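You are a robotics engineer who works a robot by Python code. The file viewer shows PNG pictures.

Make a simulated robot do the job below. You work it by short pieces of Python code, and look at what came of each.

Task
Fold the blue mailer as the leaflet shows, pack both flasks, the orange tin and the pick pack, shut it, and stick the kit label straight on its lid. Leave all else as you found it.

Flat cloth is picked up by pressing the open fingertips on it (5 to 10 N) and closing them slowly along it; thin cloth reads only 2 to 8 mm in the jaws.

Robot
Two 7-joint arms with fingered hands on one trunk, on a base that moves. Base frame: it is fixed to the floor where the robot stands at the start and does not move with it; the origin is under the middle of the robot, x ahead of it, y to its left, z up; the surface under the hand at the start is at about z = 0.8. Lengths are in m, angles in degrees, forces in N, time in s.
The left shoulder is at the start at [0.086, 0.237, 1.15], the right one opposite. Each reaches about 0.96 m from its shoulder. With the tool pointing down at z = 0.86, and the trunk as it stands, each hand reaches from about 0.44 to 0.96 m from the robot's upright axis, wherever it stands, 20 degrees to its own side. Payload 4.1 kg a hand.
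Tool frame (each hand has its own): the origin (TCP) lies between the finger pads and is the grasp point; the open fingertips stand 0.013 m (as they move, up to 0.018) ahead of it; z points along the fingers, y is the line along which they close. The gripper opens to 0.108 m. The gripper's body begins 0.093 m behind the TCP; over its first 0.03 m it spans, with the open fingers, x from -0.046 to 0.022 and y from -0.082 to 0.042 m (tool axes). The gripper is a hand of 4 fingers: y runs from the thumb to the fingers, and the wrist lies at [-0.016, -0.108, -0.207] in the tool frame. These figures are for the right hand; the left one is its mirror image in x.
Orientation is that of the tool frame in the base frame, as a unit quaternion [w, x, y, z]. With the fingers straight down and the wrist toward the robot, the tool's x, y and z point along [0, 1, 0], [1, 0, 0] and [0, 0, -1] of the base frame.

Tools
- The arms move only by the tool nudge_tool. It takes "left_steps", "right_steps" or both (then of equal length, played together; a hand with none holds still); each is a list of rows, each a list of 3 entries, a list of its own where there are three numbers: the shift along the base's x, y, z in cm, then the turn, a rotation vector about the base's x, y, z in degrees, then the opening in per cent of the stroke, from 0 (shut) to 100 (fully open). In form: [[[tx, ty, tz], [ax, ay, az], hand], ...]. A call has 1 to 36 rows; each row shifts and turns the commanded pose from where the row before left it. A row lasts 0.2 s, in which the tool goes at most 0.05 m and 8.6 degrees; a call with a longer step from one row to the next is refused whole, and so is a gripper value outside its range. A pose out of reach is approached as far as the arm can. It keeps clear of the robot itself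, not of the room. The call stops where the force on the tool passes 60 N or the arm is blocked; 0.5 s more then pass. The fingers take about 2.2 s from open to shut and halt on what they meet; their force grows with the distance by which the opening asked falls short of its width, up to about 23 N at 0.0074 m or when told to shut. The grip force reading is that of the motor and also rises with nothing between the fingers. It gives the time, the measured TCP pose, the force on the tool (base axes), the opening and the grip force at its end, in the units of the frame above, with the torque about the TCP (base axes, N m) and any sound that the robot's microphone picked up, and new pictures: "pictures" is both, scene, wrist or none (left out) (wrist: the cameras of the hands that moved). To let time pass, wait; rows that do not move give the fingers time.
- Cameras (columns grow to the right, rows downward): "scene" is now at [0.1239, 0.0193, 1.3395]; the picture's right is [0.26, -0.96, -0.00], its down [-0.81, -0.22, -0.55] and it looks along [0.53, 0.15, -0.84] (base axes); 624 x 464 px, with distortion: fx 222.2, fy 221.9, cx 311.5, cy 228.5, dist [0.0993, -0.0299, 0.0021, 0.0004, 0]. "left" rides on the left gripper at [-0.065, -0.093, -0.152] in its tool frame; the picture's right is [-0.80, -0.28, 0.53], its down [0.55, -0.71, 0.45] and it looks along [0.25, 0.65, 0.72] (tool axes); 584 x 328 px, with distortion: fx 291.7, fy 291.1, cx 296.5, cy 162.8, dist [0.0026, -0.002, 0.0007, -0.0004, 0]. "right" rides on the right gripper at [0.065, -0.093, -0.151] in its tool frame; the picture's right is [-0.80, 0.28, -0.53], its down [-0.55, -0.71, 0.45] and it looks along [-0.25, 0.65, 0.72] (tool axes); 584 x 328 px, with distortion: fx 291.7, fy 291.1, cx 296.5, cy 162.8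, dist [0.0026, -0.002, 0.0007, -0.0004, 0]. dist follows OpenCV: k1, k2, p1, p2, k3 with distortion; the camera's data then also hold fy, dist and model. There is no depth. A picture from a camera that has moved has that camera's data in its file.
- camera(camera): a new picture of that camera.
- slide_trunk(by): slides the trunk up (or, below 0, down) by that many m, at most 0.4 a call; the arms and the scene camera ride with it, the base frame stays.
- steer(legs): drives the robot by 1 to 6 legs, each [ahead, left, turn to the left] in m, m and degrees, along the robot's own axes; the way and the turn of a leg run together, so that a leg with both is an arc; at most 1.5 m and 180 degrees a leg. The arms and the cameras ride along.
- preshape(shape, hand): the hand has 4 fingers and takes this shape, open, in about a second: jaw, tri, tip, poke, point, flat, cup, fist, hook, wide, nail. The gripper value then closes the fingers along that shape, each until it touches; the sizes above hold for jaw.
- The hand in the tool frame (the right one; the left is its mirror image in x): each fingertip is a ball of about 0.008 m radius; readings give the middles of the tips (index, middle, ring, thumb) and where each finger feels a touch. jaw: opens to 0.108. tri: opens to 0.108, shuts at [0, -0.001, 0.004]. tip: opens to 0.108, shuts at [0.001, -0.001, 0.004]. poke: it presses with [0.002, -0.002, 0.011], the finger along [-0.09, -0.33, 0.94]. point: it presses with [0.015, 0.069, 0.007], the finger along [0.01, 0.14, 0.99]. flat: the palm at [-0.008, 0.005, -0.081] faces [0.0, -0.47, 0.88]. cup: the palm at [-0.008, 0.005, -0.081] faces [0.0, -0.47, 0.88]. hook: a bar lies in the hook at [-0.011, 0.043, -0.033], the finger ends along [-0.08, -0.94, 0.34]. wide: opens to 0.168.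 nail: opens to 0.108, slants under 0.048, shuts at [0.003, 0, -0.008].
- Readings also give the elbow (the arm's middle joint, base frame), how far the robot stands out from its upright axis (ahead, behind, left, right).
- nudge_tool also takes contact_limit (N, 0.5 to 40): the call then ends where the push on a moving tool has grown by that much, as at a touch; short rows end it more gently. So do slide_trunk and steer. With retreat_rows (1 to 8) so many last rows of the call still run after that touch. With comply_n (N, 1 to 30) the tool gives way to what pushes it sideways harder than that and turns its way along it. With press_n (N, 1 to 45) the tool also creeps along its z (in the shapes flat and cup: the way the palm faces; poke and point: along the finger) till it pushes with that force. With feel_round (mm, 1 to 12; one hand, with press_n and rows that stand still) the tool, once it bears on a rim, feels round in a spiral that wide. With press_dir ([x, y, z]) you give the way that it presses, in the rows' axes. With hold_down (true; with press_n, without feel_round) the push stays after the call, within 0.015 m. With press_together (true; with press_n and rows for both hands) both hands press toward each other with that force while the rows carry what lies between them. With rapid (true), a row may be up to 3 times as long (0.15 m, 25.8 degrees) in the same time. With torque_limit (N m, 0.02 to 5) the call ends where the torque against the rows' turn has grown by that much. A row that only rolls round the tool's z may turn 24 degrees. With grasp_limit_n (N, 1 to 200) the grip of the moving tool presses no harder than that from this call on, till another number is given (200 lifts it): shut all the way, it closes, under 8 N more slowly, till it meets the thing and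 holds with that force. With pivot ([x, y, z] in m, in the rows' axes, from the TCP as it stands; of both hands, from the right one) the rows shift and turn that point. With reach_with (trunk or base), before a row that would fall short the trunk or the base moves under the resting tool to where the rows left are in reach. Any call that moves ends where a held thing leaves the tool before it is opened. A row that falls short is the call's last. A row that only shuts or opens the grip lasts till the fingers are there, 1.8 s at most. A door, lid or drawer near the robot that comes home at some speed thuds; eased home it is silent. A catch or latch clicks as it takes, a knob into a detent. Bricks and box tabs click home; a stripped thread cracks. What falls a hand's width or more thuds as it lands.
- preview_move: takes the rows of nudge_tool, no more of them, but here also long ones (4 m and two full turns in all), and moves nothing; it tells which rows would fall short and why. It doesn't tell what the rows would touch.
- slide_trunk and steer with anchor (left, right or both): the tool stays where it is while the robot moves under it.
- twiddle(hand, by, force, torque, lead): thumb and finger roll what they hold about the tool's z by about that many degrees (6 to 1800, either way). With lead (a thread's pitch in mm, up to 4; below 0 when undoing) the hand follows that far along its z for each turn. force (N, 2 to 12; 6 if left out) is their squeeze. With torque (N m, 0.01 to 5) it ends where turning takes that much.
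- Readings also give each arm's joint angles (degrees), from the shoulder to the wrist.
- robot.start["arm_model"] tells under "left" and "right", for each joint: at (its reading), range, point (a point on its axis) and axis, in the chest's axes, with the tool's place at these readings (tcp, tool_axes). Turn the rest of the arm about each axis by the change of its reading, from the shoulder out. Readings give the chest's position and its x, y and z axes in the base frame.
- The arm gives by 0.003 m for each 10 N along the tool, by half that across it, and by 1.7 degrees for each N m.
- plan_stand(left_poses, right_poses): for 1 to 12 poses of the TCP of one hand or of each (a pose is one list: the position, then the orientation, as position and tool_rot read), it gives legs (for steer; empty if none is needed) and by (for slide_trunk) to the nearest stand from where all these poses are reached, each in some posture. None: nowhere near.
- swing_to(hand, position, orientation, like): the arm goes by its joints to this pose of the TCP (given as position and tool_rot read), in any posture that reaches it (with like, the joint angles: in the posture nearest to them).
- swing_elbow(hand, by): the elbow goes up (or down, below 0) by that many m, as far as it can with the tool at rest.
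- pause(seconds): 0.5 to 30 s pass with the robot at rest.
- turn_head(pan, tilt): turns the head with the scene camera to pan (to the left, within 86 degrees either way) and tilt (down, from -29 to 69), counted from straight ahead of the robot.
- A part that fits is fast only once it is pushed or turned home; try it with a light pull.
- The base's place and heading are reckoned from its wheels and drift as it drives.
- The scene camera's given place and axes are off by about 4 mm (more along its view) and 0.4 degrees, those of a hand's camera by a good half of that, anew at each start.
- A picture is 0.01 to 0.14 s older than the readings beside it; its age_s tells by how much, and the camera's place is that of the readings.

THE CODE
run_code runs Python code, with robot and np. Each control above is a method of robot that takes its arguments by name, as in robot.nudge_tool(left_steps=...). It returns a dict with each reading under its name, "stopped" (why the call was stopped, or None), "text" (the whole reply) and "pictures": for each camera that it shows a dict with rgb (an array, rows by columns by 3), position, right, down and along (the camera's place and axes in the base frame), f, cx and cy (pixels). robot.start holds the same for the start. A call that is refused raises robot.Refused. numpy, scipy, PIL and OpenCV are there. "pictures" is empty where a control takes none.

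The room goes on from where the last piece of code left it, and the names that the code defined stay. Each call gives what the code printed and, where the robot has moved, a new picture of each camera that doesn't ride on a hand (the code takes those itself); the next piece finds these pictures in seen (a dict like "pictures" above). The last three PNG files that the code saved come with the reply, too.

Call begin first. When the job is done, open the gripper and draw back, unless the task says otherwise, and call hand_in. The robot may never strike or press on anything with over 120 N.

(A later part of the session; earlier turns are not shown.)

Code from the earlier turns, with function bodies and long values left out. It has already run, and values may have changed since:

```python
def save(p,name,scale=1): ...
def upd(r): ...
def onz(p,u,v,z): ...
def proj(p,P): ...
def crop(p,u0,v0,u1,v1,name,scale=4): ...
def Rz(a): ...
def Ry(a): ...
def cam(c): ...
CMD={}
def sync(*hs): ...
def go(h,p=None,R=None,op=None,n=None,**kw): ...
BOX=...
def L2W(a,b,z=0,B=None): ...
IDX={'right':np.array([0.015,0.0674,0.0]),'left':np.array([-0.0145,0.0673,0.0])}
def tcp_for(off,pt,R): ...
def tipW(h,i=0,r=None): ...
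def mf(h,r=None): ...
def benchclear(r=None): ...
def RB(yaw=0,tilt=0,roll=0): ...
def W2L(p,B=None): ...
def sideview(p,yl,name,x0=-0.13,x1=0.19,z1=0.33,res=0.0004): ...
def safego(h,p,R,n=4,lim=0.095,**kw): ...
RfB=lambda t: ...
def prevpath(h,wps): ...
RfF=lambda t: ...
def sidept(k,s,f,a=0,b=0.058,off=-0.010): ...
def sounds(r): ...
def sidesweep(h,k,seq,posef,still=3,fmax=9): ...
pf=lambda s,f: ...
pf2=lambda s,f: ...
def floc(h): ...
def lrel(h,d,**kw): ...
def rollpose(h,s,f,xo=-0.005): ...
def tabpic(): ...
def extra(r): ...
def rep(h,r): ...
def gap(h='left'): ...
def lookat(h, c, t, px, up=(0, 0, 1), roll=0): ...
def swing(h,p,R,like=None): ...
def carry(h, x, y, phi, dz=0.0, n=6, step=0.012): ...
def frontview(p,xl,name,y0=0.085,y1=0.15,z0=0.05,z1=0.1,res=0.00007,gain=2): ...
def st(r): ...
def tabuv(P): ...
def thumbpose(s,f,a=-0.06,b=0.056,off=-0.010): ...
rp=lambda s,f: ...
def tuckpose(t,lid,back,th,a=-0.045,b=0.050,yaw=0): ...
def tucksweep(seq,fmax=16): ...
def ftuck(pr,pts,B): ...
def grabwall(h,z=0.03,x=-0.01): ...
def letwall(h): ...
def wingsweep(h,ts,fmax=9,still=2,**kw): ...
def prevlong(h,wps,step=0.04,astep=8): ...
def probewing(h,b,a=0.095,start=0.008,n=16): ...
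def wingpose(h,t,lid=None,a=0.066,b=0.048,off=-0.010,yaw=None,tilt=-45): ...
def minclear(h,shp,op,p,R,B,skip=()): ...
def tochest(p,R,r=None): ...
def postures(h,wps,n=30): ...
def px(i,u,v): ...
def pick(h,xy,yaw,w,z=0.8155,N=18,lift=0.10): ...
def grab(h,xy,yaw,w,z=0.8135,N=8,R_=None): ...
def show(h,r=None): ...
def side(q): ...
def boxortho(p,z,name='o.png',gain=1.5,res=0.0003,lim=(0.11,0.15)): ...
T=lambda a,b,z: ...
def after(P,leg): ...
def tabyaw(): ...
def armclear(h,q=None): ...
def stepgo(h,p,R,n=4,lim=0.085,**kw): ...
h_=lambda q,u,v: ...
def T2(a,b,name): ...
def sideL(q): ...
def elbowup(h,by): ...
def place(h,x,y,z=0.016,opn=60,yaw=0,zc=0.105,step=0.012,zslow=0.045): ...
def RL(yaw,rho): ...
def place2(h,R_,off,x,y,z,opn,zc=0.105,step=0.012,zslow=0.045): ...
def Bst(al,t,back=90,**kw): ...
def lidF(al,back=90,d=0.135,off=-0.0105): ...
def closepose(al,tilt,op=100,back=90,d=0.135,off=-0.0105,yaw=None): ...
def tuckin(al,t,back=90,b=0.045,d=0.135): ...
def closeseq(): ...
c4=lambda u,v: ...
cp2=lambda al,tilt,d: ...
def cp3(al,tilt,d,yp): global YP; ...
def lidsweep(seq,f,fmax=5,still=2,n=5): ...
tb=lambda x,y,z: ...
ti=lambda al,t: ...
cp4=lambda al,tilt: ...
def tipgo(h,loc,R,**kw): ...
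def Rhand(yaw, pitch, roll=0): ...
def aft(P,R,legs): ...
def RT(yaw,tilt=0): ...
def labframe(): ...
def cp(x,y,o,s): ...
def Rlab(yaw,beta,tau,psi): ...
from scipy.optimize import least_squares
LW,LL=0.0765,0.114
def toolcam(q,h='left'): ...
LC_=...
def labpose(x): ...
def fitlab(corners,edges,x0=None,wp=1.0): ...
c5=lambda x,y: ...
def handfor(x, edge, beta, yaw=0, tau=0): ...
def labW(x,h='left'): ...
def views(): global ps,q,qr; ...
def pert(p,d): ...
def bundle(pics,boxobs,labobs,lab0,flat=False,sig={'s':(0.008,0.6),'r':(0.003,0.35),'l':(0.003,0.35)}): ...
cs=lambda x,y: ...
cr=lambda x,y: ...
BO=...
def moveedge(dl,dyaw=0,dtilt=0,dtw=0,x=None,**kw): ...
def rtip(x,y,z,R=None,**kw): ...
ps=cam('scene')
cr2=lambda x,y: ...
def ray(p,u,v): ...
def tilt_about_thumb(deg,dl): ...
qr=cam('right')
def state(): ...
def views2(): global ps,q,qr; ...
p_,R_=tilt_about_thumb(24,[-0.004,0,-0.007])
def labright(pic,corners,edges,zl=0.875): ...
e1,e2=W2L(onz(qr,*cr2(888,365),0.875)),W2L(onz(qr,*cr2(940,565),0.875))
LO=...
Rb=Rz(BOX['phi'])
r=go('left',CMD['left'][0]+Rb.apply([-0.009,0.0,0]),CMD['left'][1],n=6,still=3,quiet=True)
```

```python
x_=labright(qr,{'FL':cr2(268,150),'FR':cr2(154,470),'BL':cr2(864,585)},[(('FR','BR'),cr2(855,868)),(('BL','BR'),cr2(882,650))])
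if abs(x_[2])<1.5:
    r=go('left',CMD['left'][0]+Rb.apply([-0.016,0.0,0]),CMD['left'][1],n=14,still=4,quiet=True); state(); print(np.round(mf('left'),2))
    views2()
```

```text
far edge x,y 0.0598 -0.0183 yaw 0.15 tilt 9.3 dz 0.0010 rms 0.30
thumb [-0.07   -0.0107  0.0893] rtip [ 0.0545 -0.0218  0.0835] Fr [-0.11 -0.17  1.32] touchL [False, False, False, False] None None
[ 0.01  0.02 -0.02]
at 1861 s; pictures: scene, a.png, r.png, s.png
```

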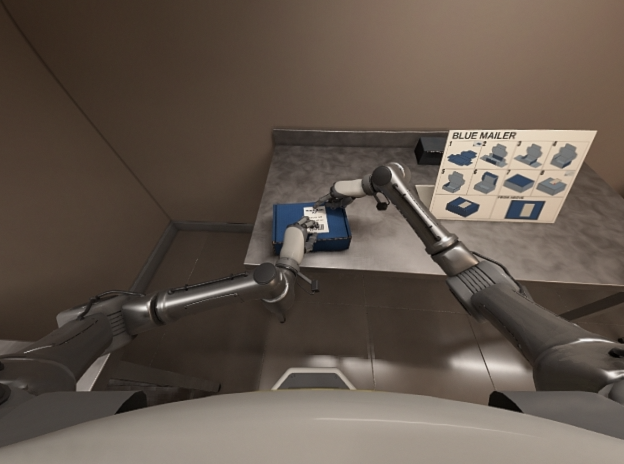

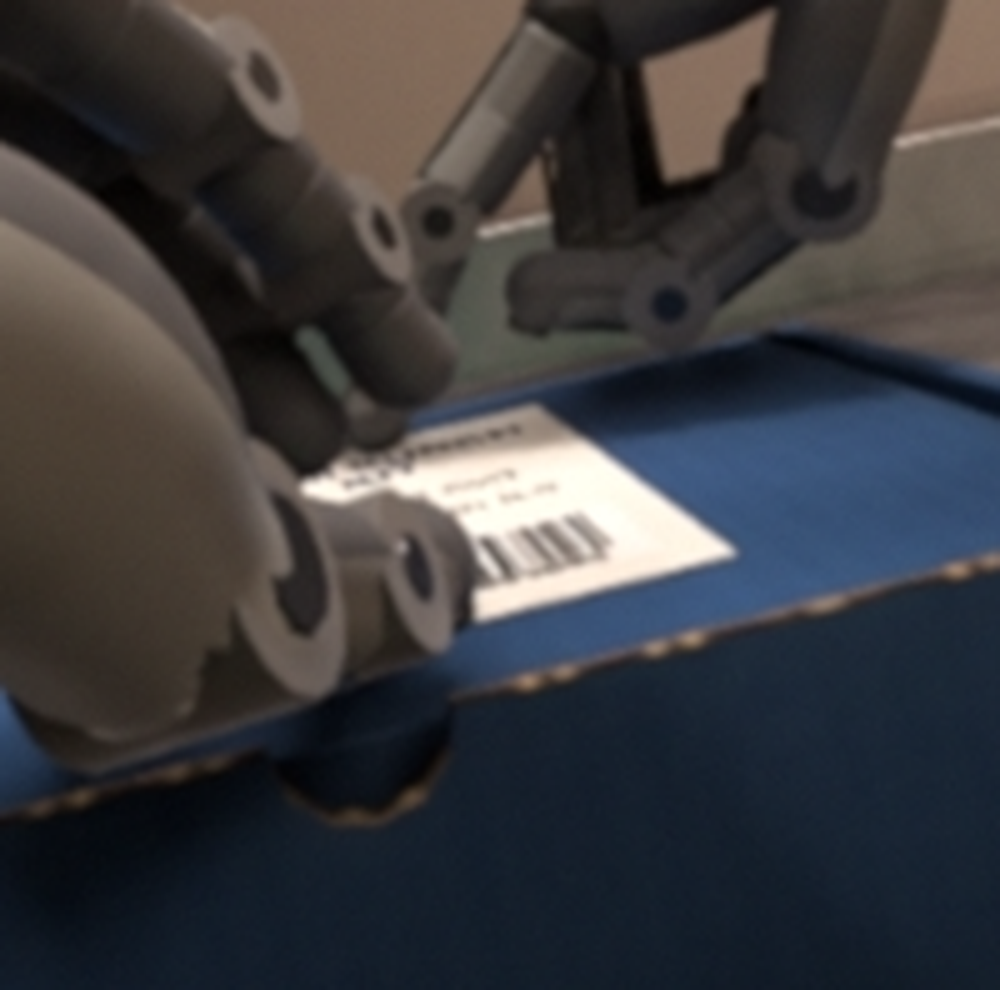

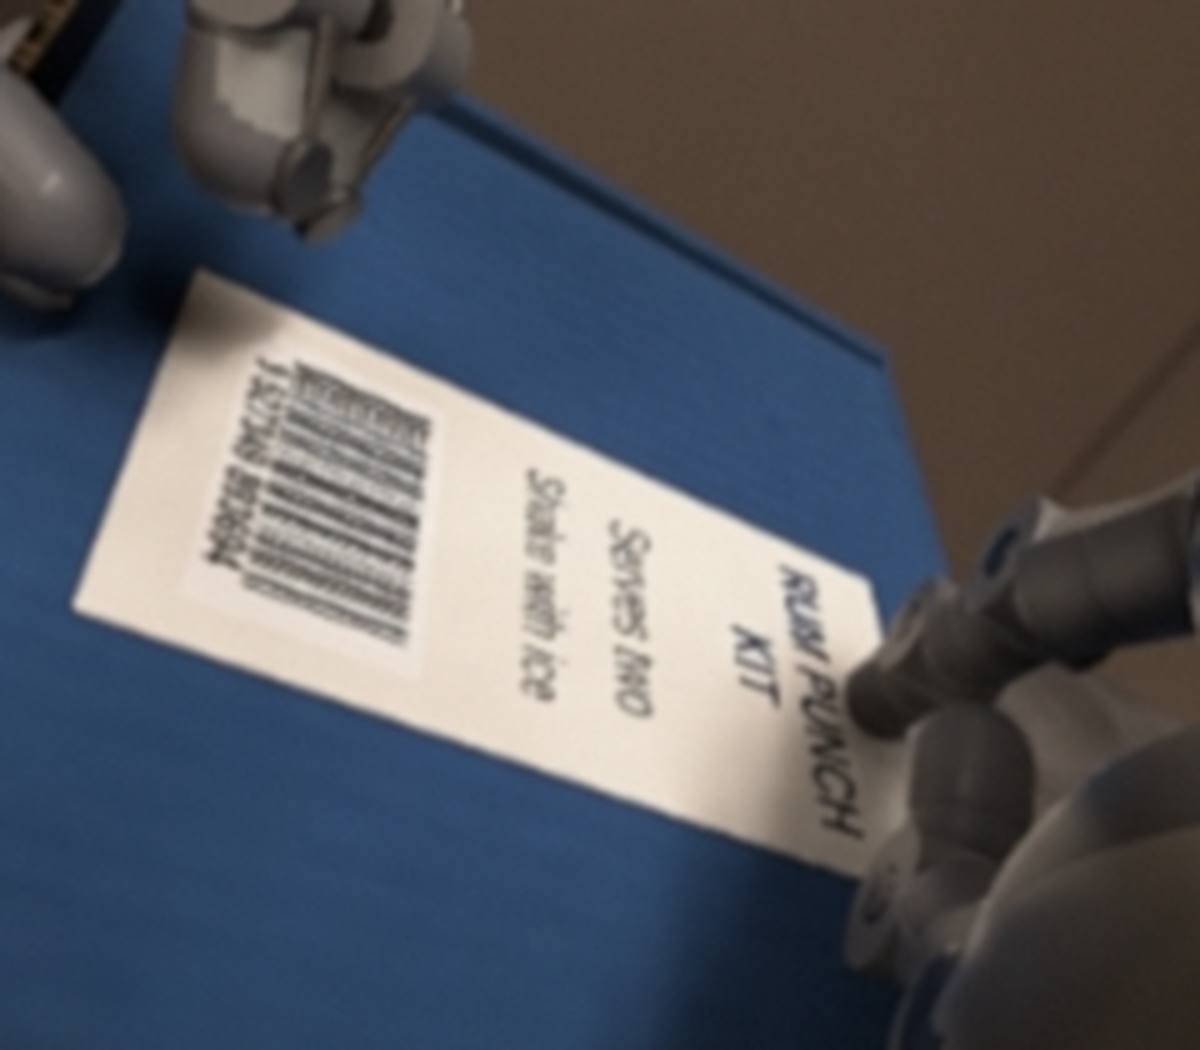

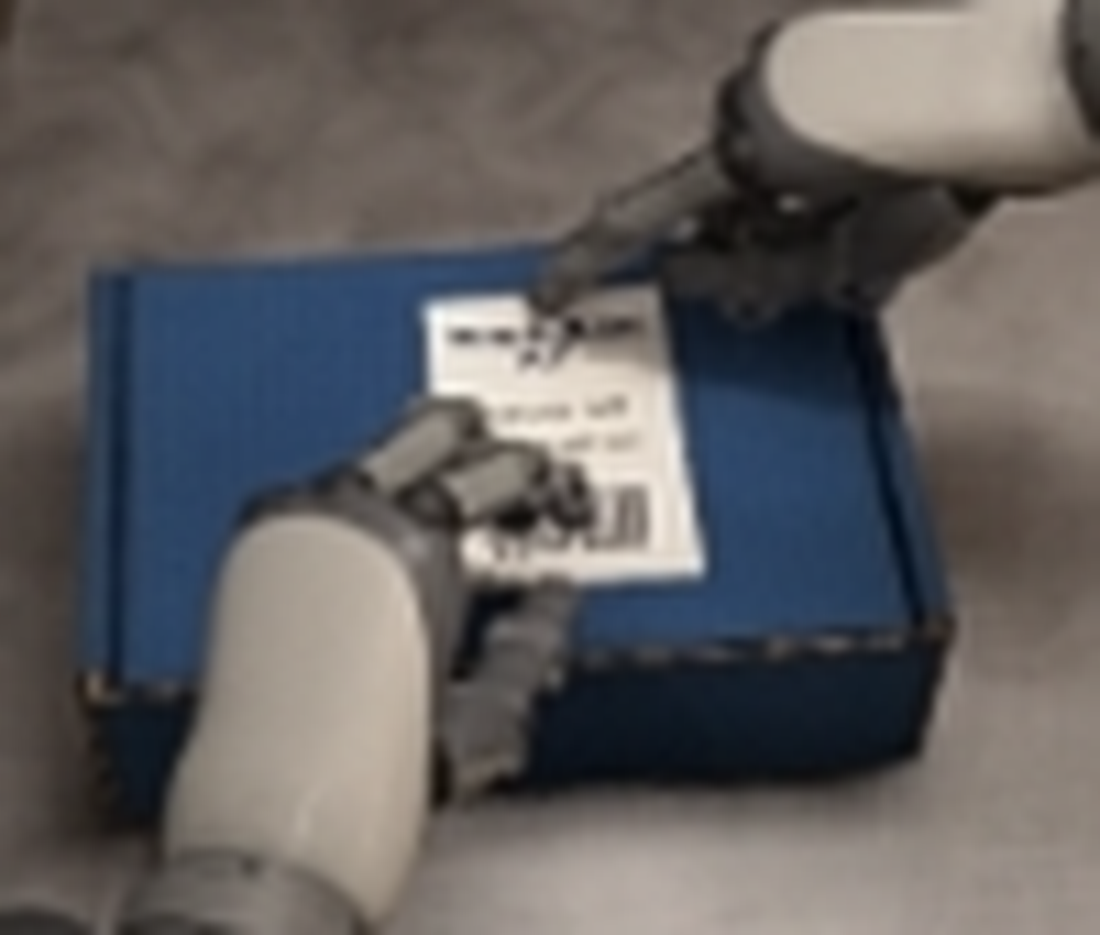

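```python
r=go('left',CMD['left'][0]+Rb.apply([-0.005,0.0,0.03]),CMD['left'][1],n=3,quiet=True)
r=go('left',CMD['left'][0]+Rb.apply([0.03,0.2,0.05]),CMD['left'][1],n=7,quiet=True); print(r['stopped'],armclear('left'),benchclear()); state()
qr=cam('right'); boxortho(qr,0.0755,'o.png',gain=1.0)
ps=cam('scene'); boxortho(ps,0.0755,'os.png',gain=1.0)
x_=labright(qr,{'FL':cr2(202,267),'FR':cr2(72,608),'BL':cr2(868,578)},[(('FR','BR'),cr2(855,880)),(('BL','BR'),cr2(885,645))])
```

```text
None {'box': 0.233, 'leaf': 0.798, 'wall': 0.787, 'low': 0.211} 0.2834238690105311
thumb [-0.0433  0.1891  0.1674] rtip [ 0.0552 -0.0208  0.0848] Fr [-0.99 -0.98  1.6 ] touchL [False, False, False, False] None None
far edge x,y 0.0578 -0.0170 yaw 0.25 tilt -1.6 dz 0.0003 rms 0.32
at 1865 s; pictures: scene, o.png, os.png
```

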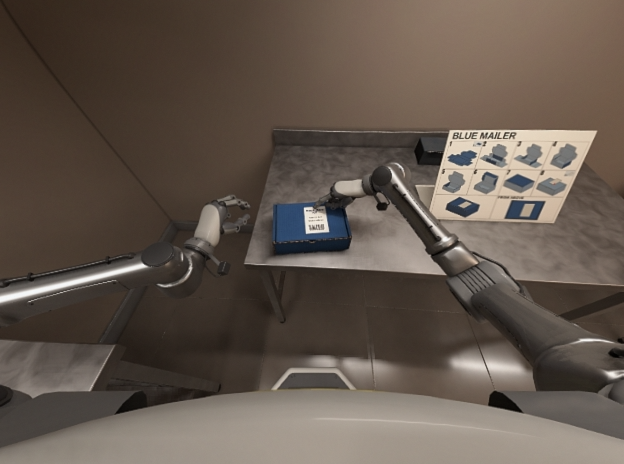

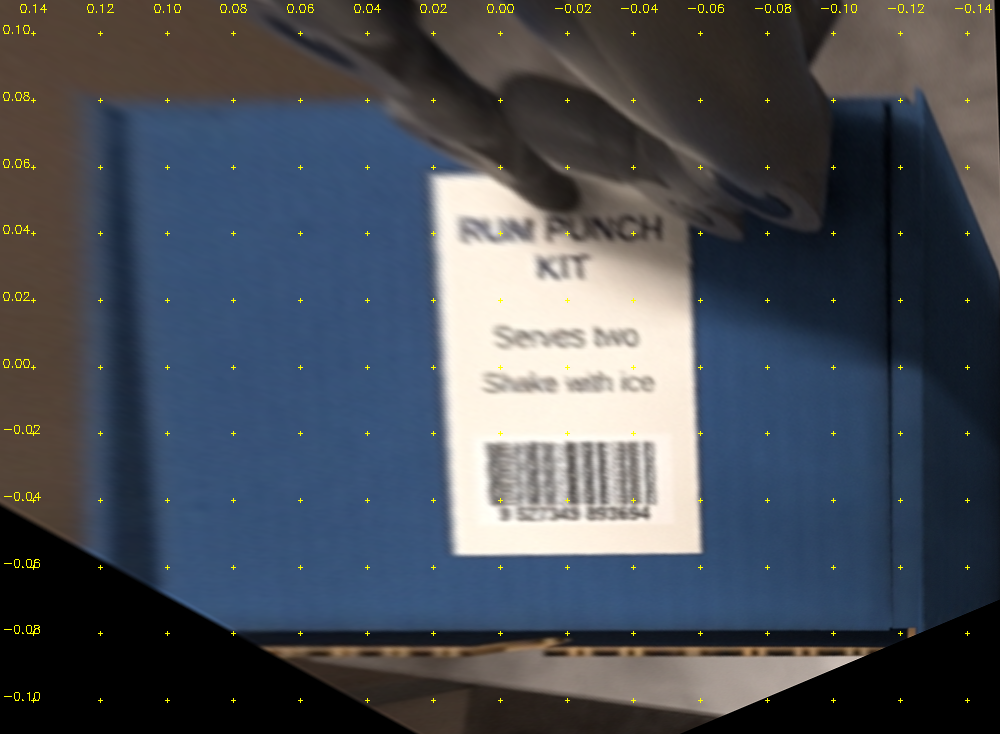

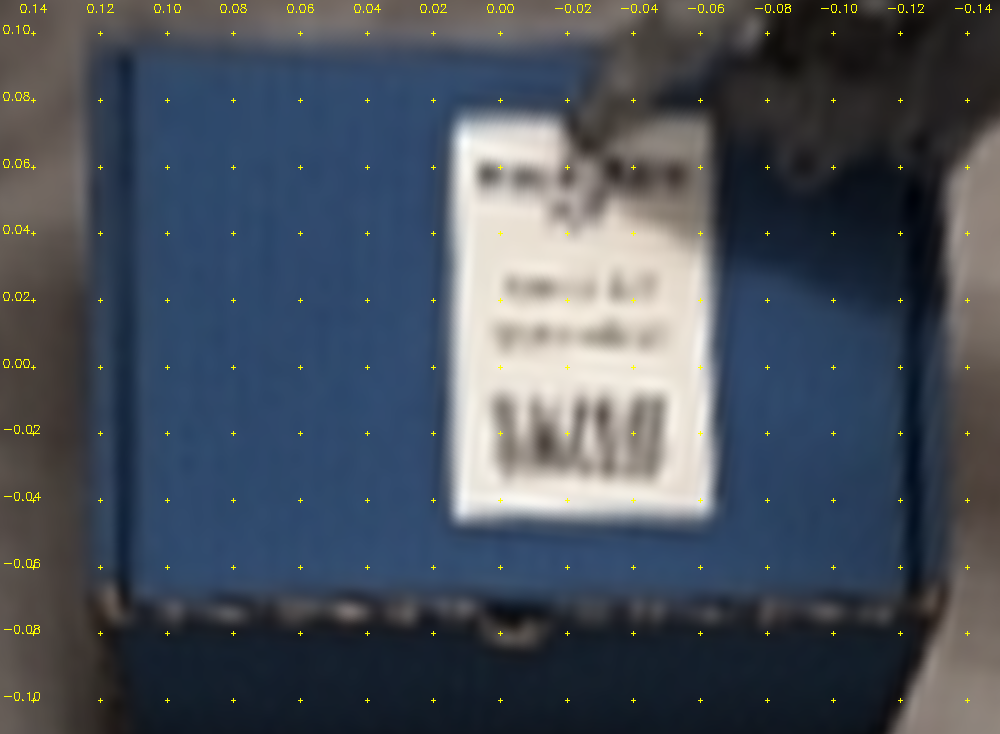

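```python
sync('right')
r=go('right',CMD['right'][0]+np.array([0,0,0.015]),CMD['right'][1],n=3,quiet=True)
Rq=RB(55,2)
print(prevlong('right',[(tcp_for(IDX['right'],L2W(0.003,-0.02,0.10),Rq),Rq),(tcp_for(IDX['right'],L2W(-0.045,0.01,0.08),Rq),Rq),(tcp_for(IDX['right'],L2W(-0.045,-0.05,0.08),Rq),Rq)]))
r=rtip(0.003,-0.021,0.10,Rq,n=5,quiet=True); print(r['stopped'],r['right_joint angles'],armclear('right'))
r=rtip(0.003,-0.021,0.086,Rq,n=3,quiet=True,still=2); print(np.round(W2L(tipW('right',0)),4),np.round(mf('right'),2))
for i in range(10):
    r=go('right',CMD['right'][0]+np.array([0,0,-0.0015]),Rq,n=1,still=3,quiet=True)
    F=mf('right'); print(np.round(W2L(tipW('right',0)),4),np.round(F,2),r.get('sound'))
    if F[2]>4.5: break
qr=cam('right'); save(qr,'r.png',2)
ps=cam('scene'); crop(ps,265,180,365,265,'s.png',11)
```

```text
every row is in reach
None [31.6, 25.3, -31.7, 111.3, 47.2, -83.2, -5.4] {'box': 0.193, 'leaf': 0.371, 'wall': 0.597, 'low': 0.18}
[ 0.004  -0.0226  0.0844] [-0.11 -0.07 -0.12]
[ 0.0022 -0.0221  0.0824] [-0.35  0.16  0.27] None
[ 0.0022 -0.0226  0.0828] [ 0.05 -0.33  2.12] None
[ 0.0029 -0.0221  0.0829] [ 0.02 -1.1   3.67] None
[ 0.003  -0.0225  0.0828] [-0.12 -1.41  5.25] None
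at 1873 s; pictures: scene, r.png, s.png
```

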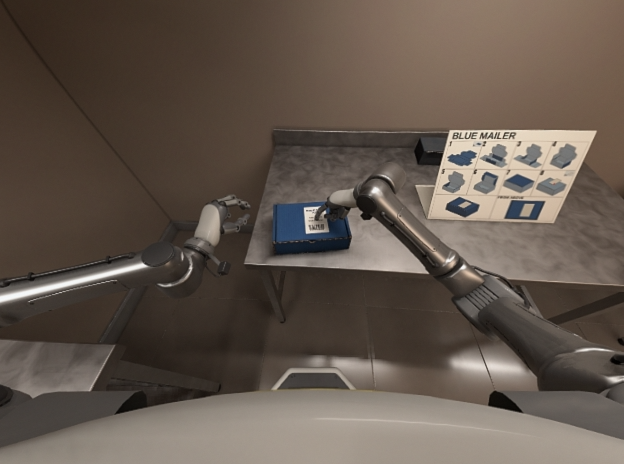

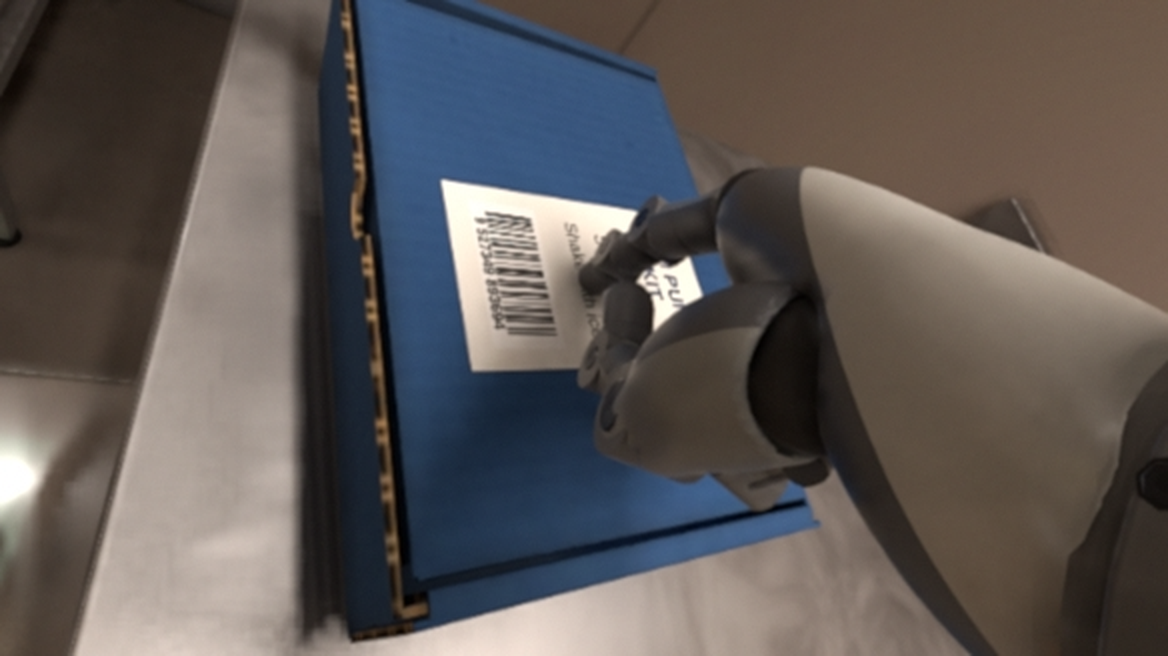

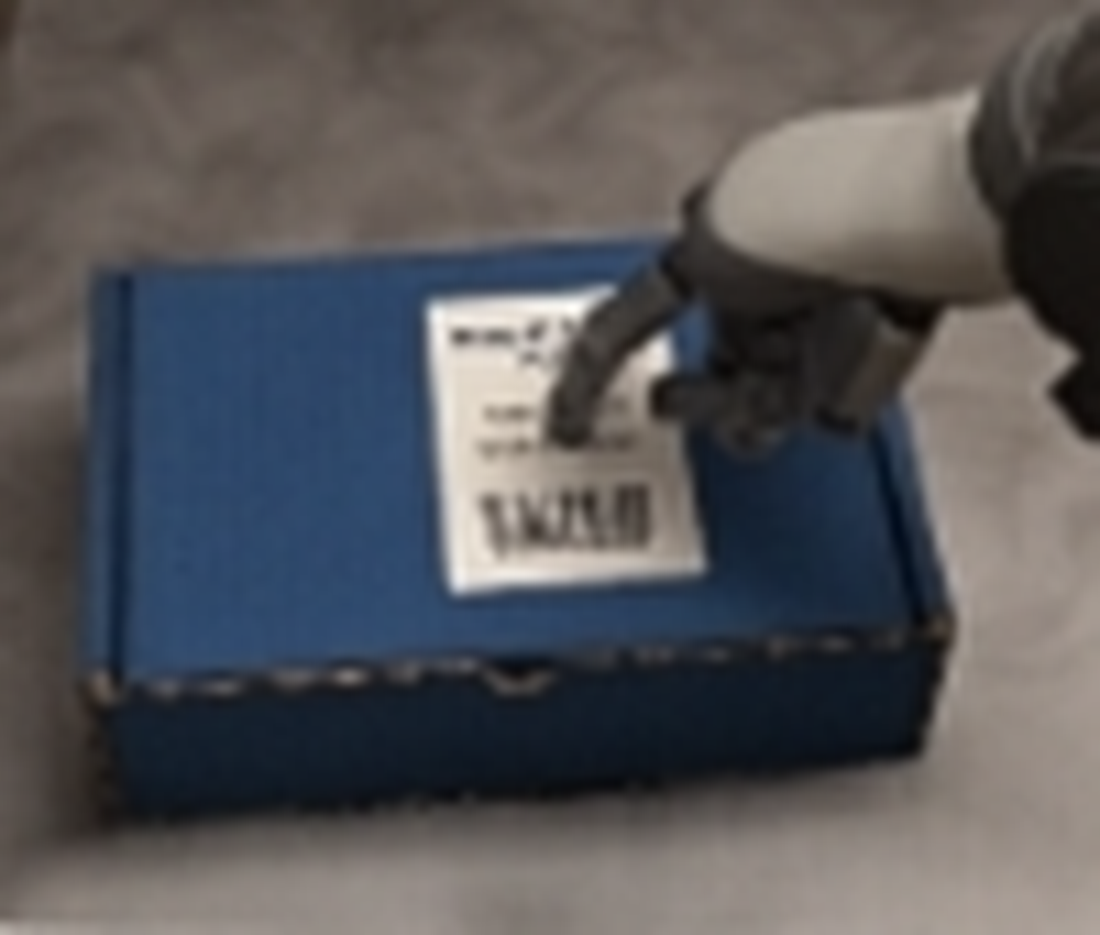

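```python
def dab(x,y,Fgoal=6.0):
    zc=0.0825+0.023*x
    rtip(x,y,zc+0.008,Rq,n=2,quiet=True)
    r=rtip(x,y,zc-0.0045,Rq,n=4,still=3,quiet=True)
    for i in range(4):
        F=mf('right')
        if F[2]>Fgoal-0.7: break
        r=go('right',CMD['right'][0]+np.array([0,0,-min(0.003,(Fgoal-F[2])*0.0009)]),Rq,n=1,still=3,quiet=True)
    print(np.round(W2L(tipW('right',0)),4),np.round(mf('right'),1),r['stopped'],r.get('sound'))
    go('right',CMD['right'][0]+np.array([0,0,0.014]),Rq,n=2,quiet=True)
r=robot.pause(seconds=1.0); upd(r)
go('right',CMD['right'][0]+np.array([0,0,0.014]),Rq,n=2,quiet=True)
for x,y in ((0.026,-0.02),(-0.02,-0.02),(-0.043,-0.02),(0.049,-0.02)): dab(x,y)
ps=cam('scene'); crop(ps,265,180,365,265,'s.png',11)
qr=cam('right'); boxortho(qr,0.0745,'o.png',gain=1.0)
```

```text
[ 0.0251 -0.0207  0.0824] [-2.  -2.2  9. ] None None
[-0.0194 -0.0201  0.0812] [-0.9 -2.1  7.1] None None
[-0.0441 -0.02    0.0817] [-1.7 -2.2  7.3] None None
[ 0.0496 -0.0218  0.0825] [-0.4 -2.3  8.3] None None
at 1889 s; pictures: scene, s.png, o.png
```

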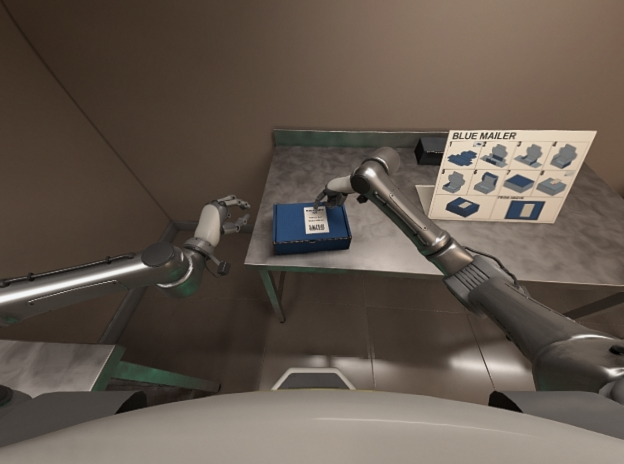

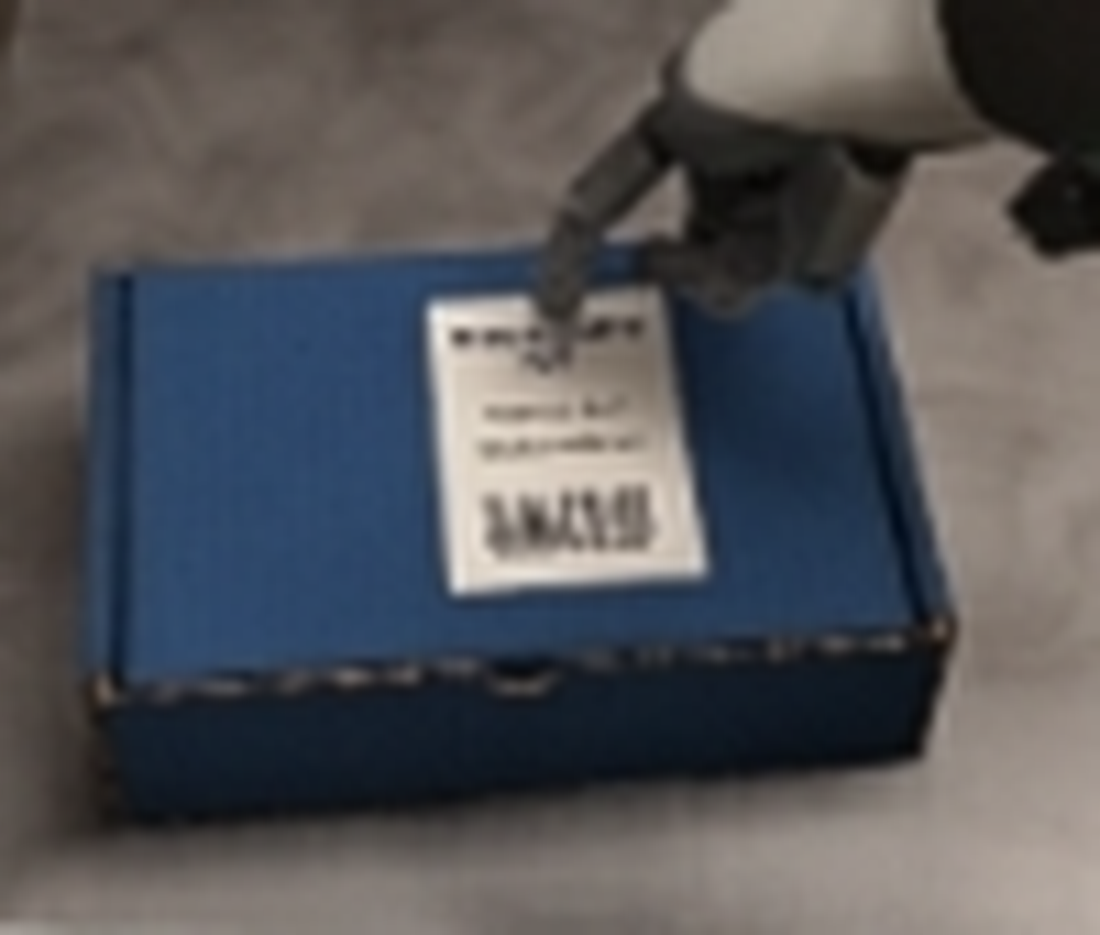

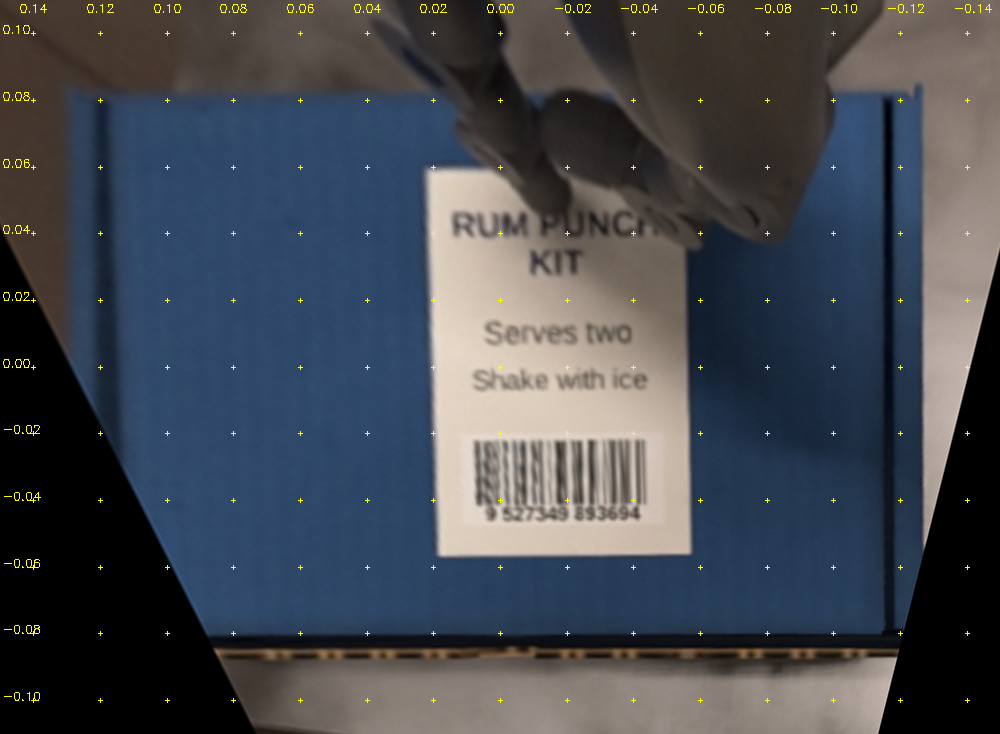

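```python
for x in (0.049,0.026,0.003,-0.02,-0.043): dab(x,0.007)
for x in (-0.043,-0.02,0.003,0.026,0.049): dab(x,-0.046)
ps=cam('scene'); crop(ps,265,180,365,265,'s.png',11)
qr=cam('right'); boxortho(qr,0.0745,'o.png',gain=1.0); QR0=qr
```

```text
[0.0496 0.0063 0.0828] [-2.1 -2.4  8.2] None None
[0.0257 0.0061 0.0821] [-2.  -2.2  7.9] None None
[0.0024 0.0065 0.0815] [-1.7 -2.4  7.3] None None
[-0.0205  0.0075  0.0821] [-1.2 -1.5  6. ] None None
[-0.0431  0.0048  0.0797] [-0.4 -1.4  6.6] None None
[-0.0443 -0.0465  0.0817] [-0.9 -2.1  6. ] None None
[-0.021  -0.0472  0.0806] [-1.  -1.9  6.7] None None
[ 0.0025 -0.0462  0.082 ] [-0.6 -2.2  6.2] None None
[ 0.026  -0.0477  0.0829] [ 0.1 -2.4  7.6] None None
[ 0.0467 -0.0467  0.0826] [-1.9 -1.3  5.7] None None
at 1922 s; pictures: scene, s.png, o.png
```

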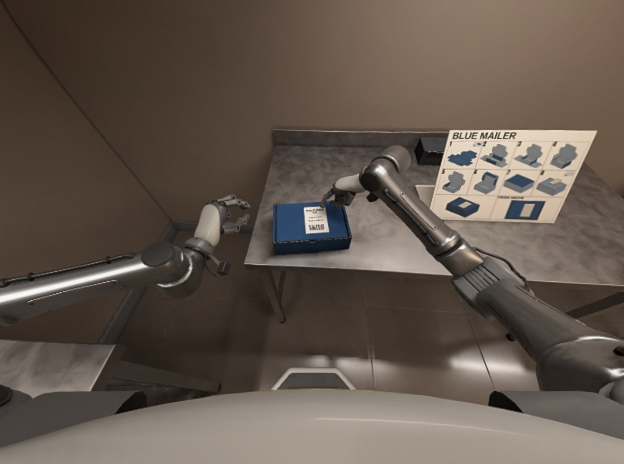

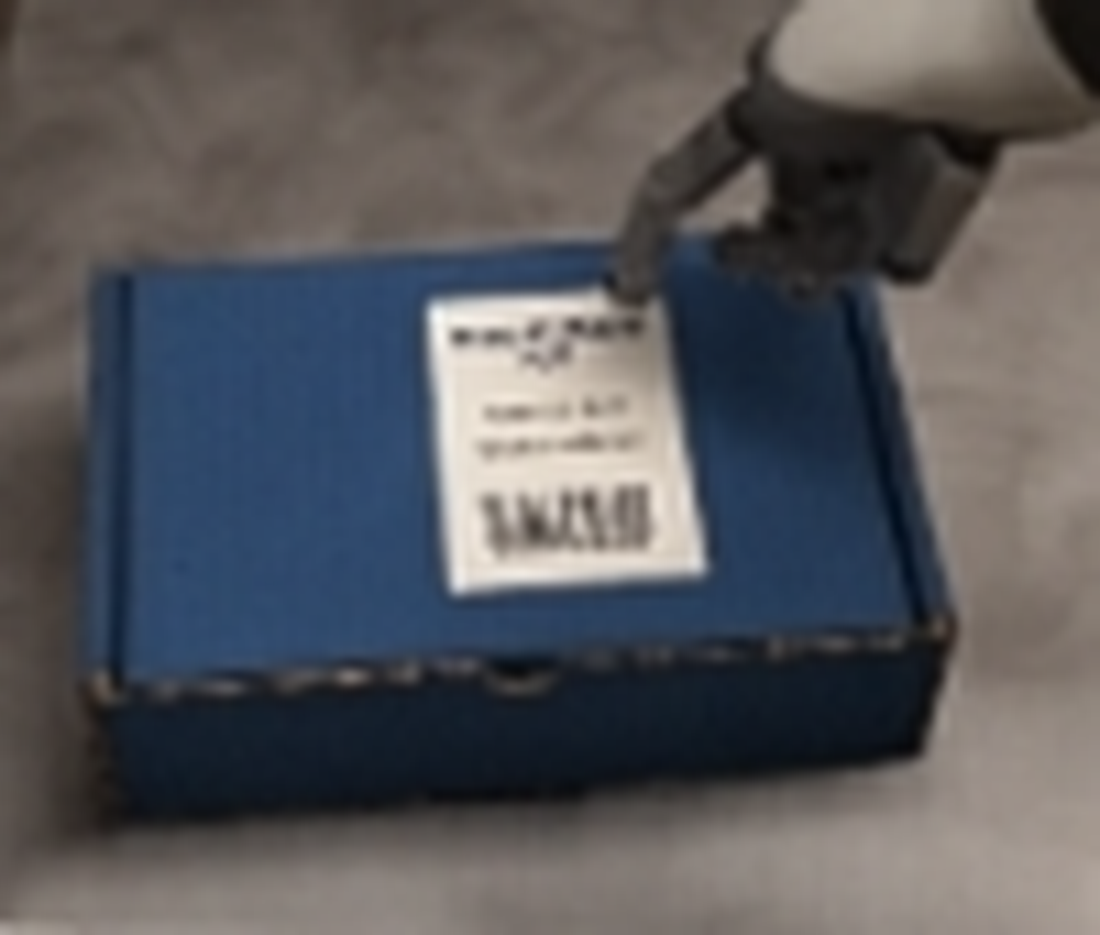

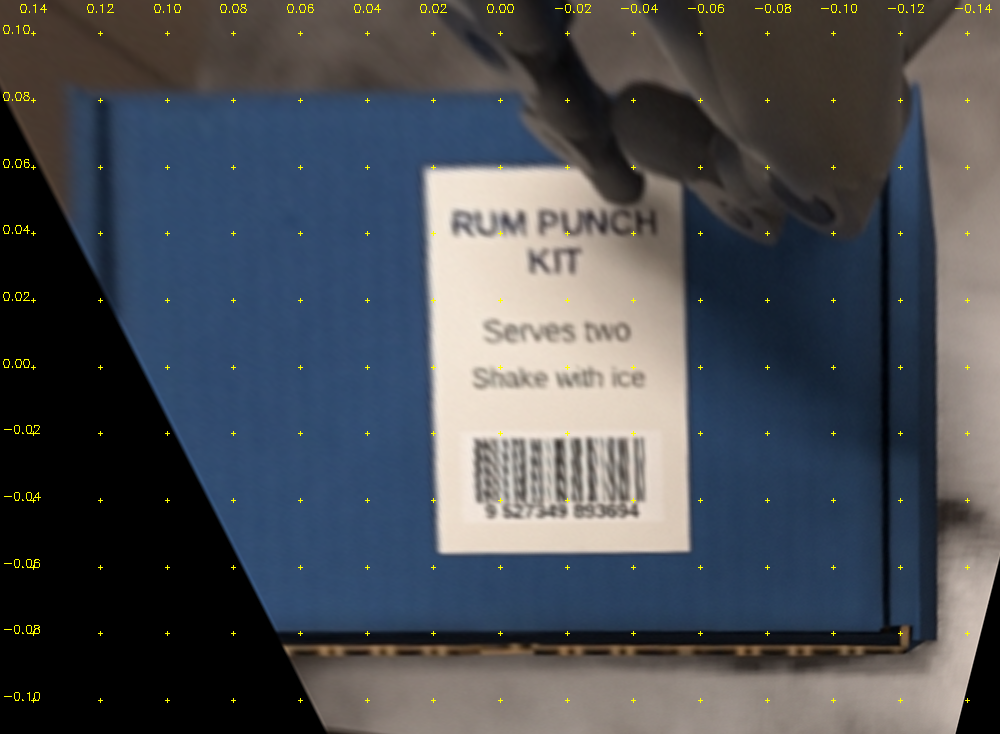

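```python
rtip(0.01,-0.02,0.092,Rq,n=3,quiet=True)
r=rtip(0.01,-0.02,0.0835,Rq,n=3,still=2,quiet=True)
for i in range(6):
    F=mf('right')
    if F[2]>0.9: break
    r=go('right',CMD['right'][0]+np.array([0,0,-0.0008]),Rq,n=1,still=3,quiet=True)
print(np.round(W2L(tipW('right',0)),4),np.round(mf('right'),2))
for i in range(3):
    r=go('right',CMD['right'][0]+Rb.apply([-0.003,0,0]),Rq,n=3,still=3,quiet=True); print(np.round(W2L(tipW('right',0)),4),np.round(mf('right'),2))
go('right',CMD['right'][0]+np.array([0,0,0.012]),Rq,n=2,quiet=True)
rtip(0.049,-0.046,0.092,Rq,n=3,quiet=True,still=2)
ps=cam('scene'); crop(ps,265,180,365,265,'s.png',11)
qr=cam('right'); boxortho(qr,0.0745,'o.png',gain=1.0)
```

```text
[ 0.0105 -0.0204  0.0822] [-0.08  0.08  1.8 ]
[ 0.0086 -0.0197  0.0825] [0.68 0.21 1.61]
[ 0.0021 -0.0198  0.0798] [0.78 0.27 2.18]
[ 0.0008 -0.02    0.0811] [ 1.26 -0.07  2.62]
at 1933 s; pictures: scene, s.png, o.png
```

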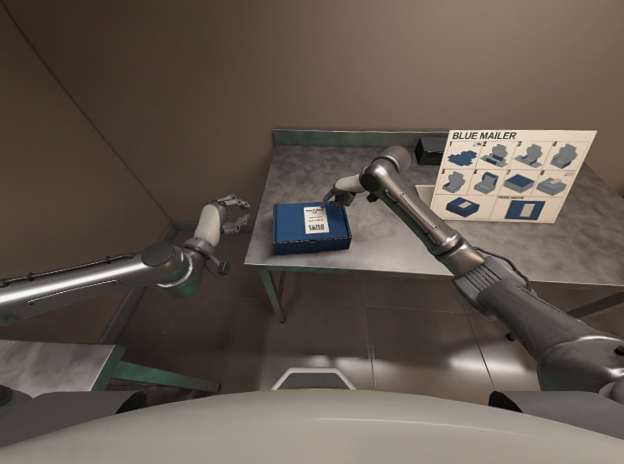

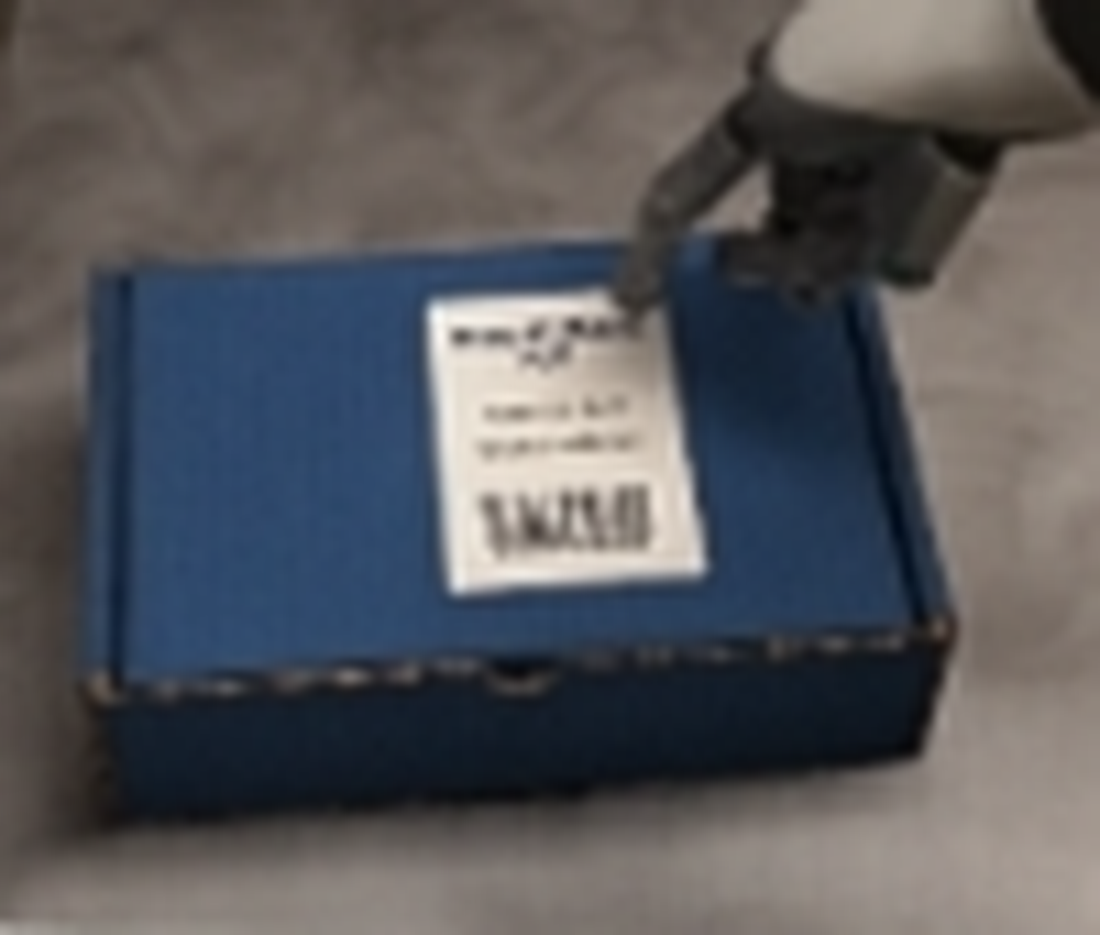

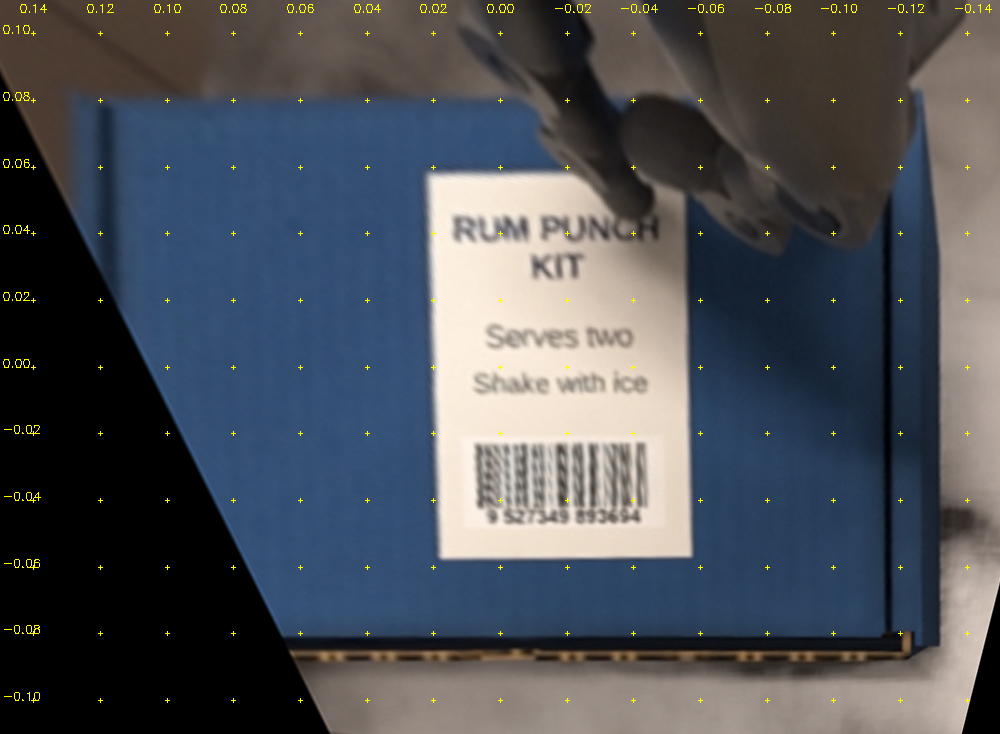

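```python
def touchdown(x,y,Fmin=1.0):
    rtip(x,y,0.092,Rq,n=3,quiet=True)
    r=rtip(x,y,0.0838+0.023*x,Rq,n=3,still=2,quiet=True)
    for i in range(8):
        F=mf('right')
        if F[2]>Fmin: break
        r=go('right',CMD['right'][0]+np.array([0,0,-0.0008]),Rq,n=1,still=3,quiet=True)
    print('down',np.round(W2L(tipW('right',0)),4),np.round(mf('right'),2))
touchdown(-0.03,-0.067)
for i in range(4):
    r=go('right',CMD['right'][0]+Rb.apply([0,0.004,0]),Rq,n=3,still=2,quiet=True); print(np.round(W2L(tipW('right',0)),4),np.round(mf('right'),2))
go('right',CMD['right'][0]+np.array([0,0,0.012]),Rq,n=2,quiet=True)
rtip(0.049,-0.046,0.092,Rq,n=3,quiet=True,still=2)
ps=cam('scene'); crop(ps,265,180,365,265,'s.png',11)
qr=cam('right'); boxortho(qr,0.0745,'o.png',gain=1.0)
```

```text
down [-0.0278 -0.0652  0.0814] [ 0.28 -0.39  2.23]
[-0.0278 -0.0644  0.081 ] [ 0.04 -2.28  4.03]
[-0.0286 -0.0555  0.0815] [-0.28 -2.65  3.08]
[-0.0285 -0.0521  0.08  ] [0.73 0.46 2.46]
[-0.0294 -0.0525  0.0803] [ 0.31 -2.16  4.37]
at 1948 s; pictures: scene, s.png, o.png
```

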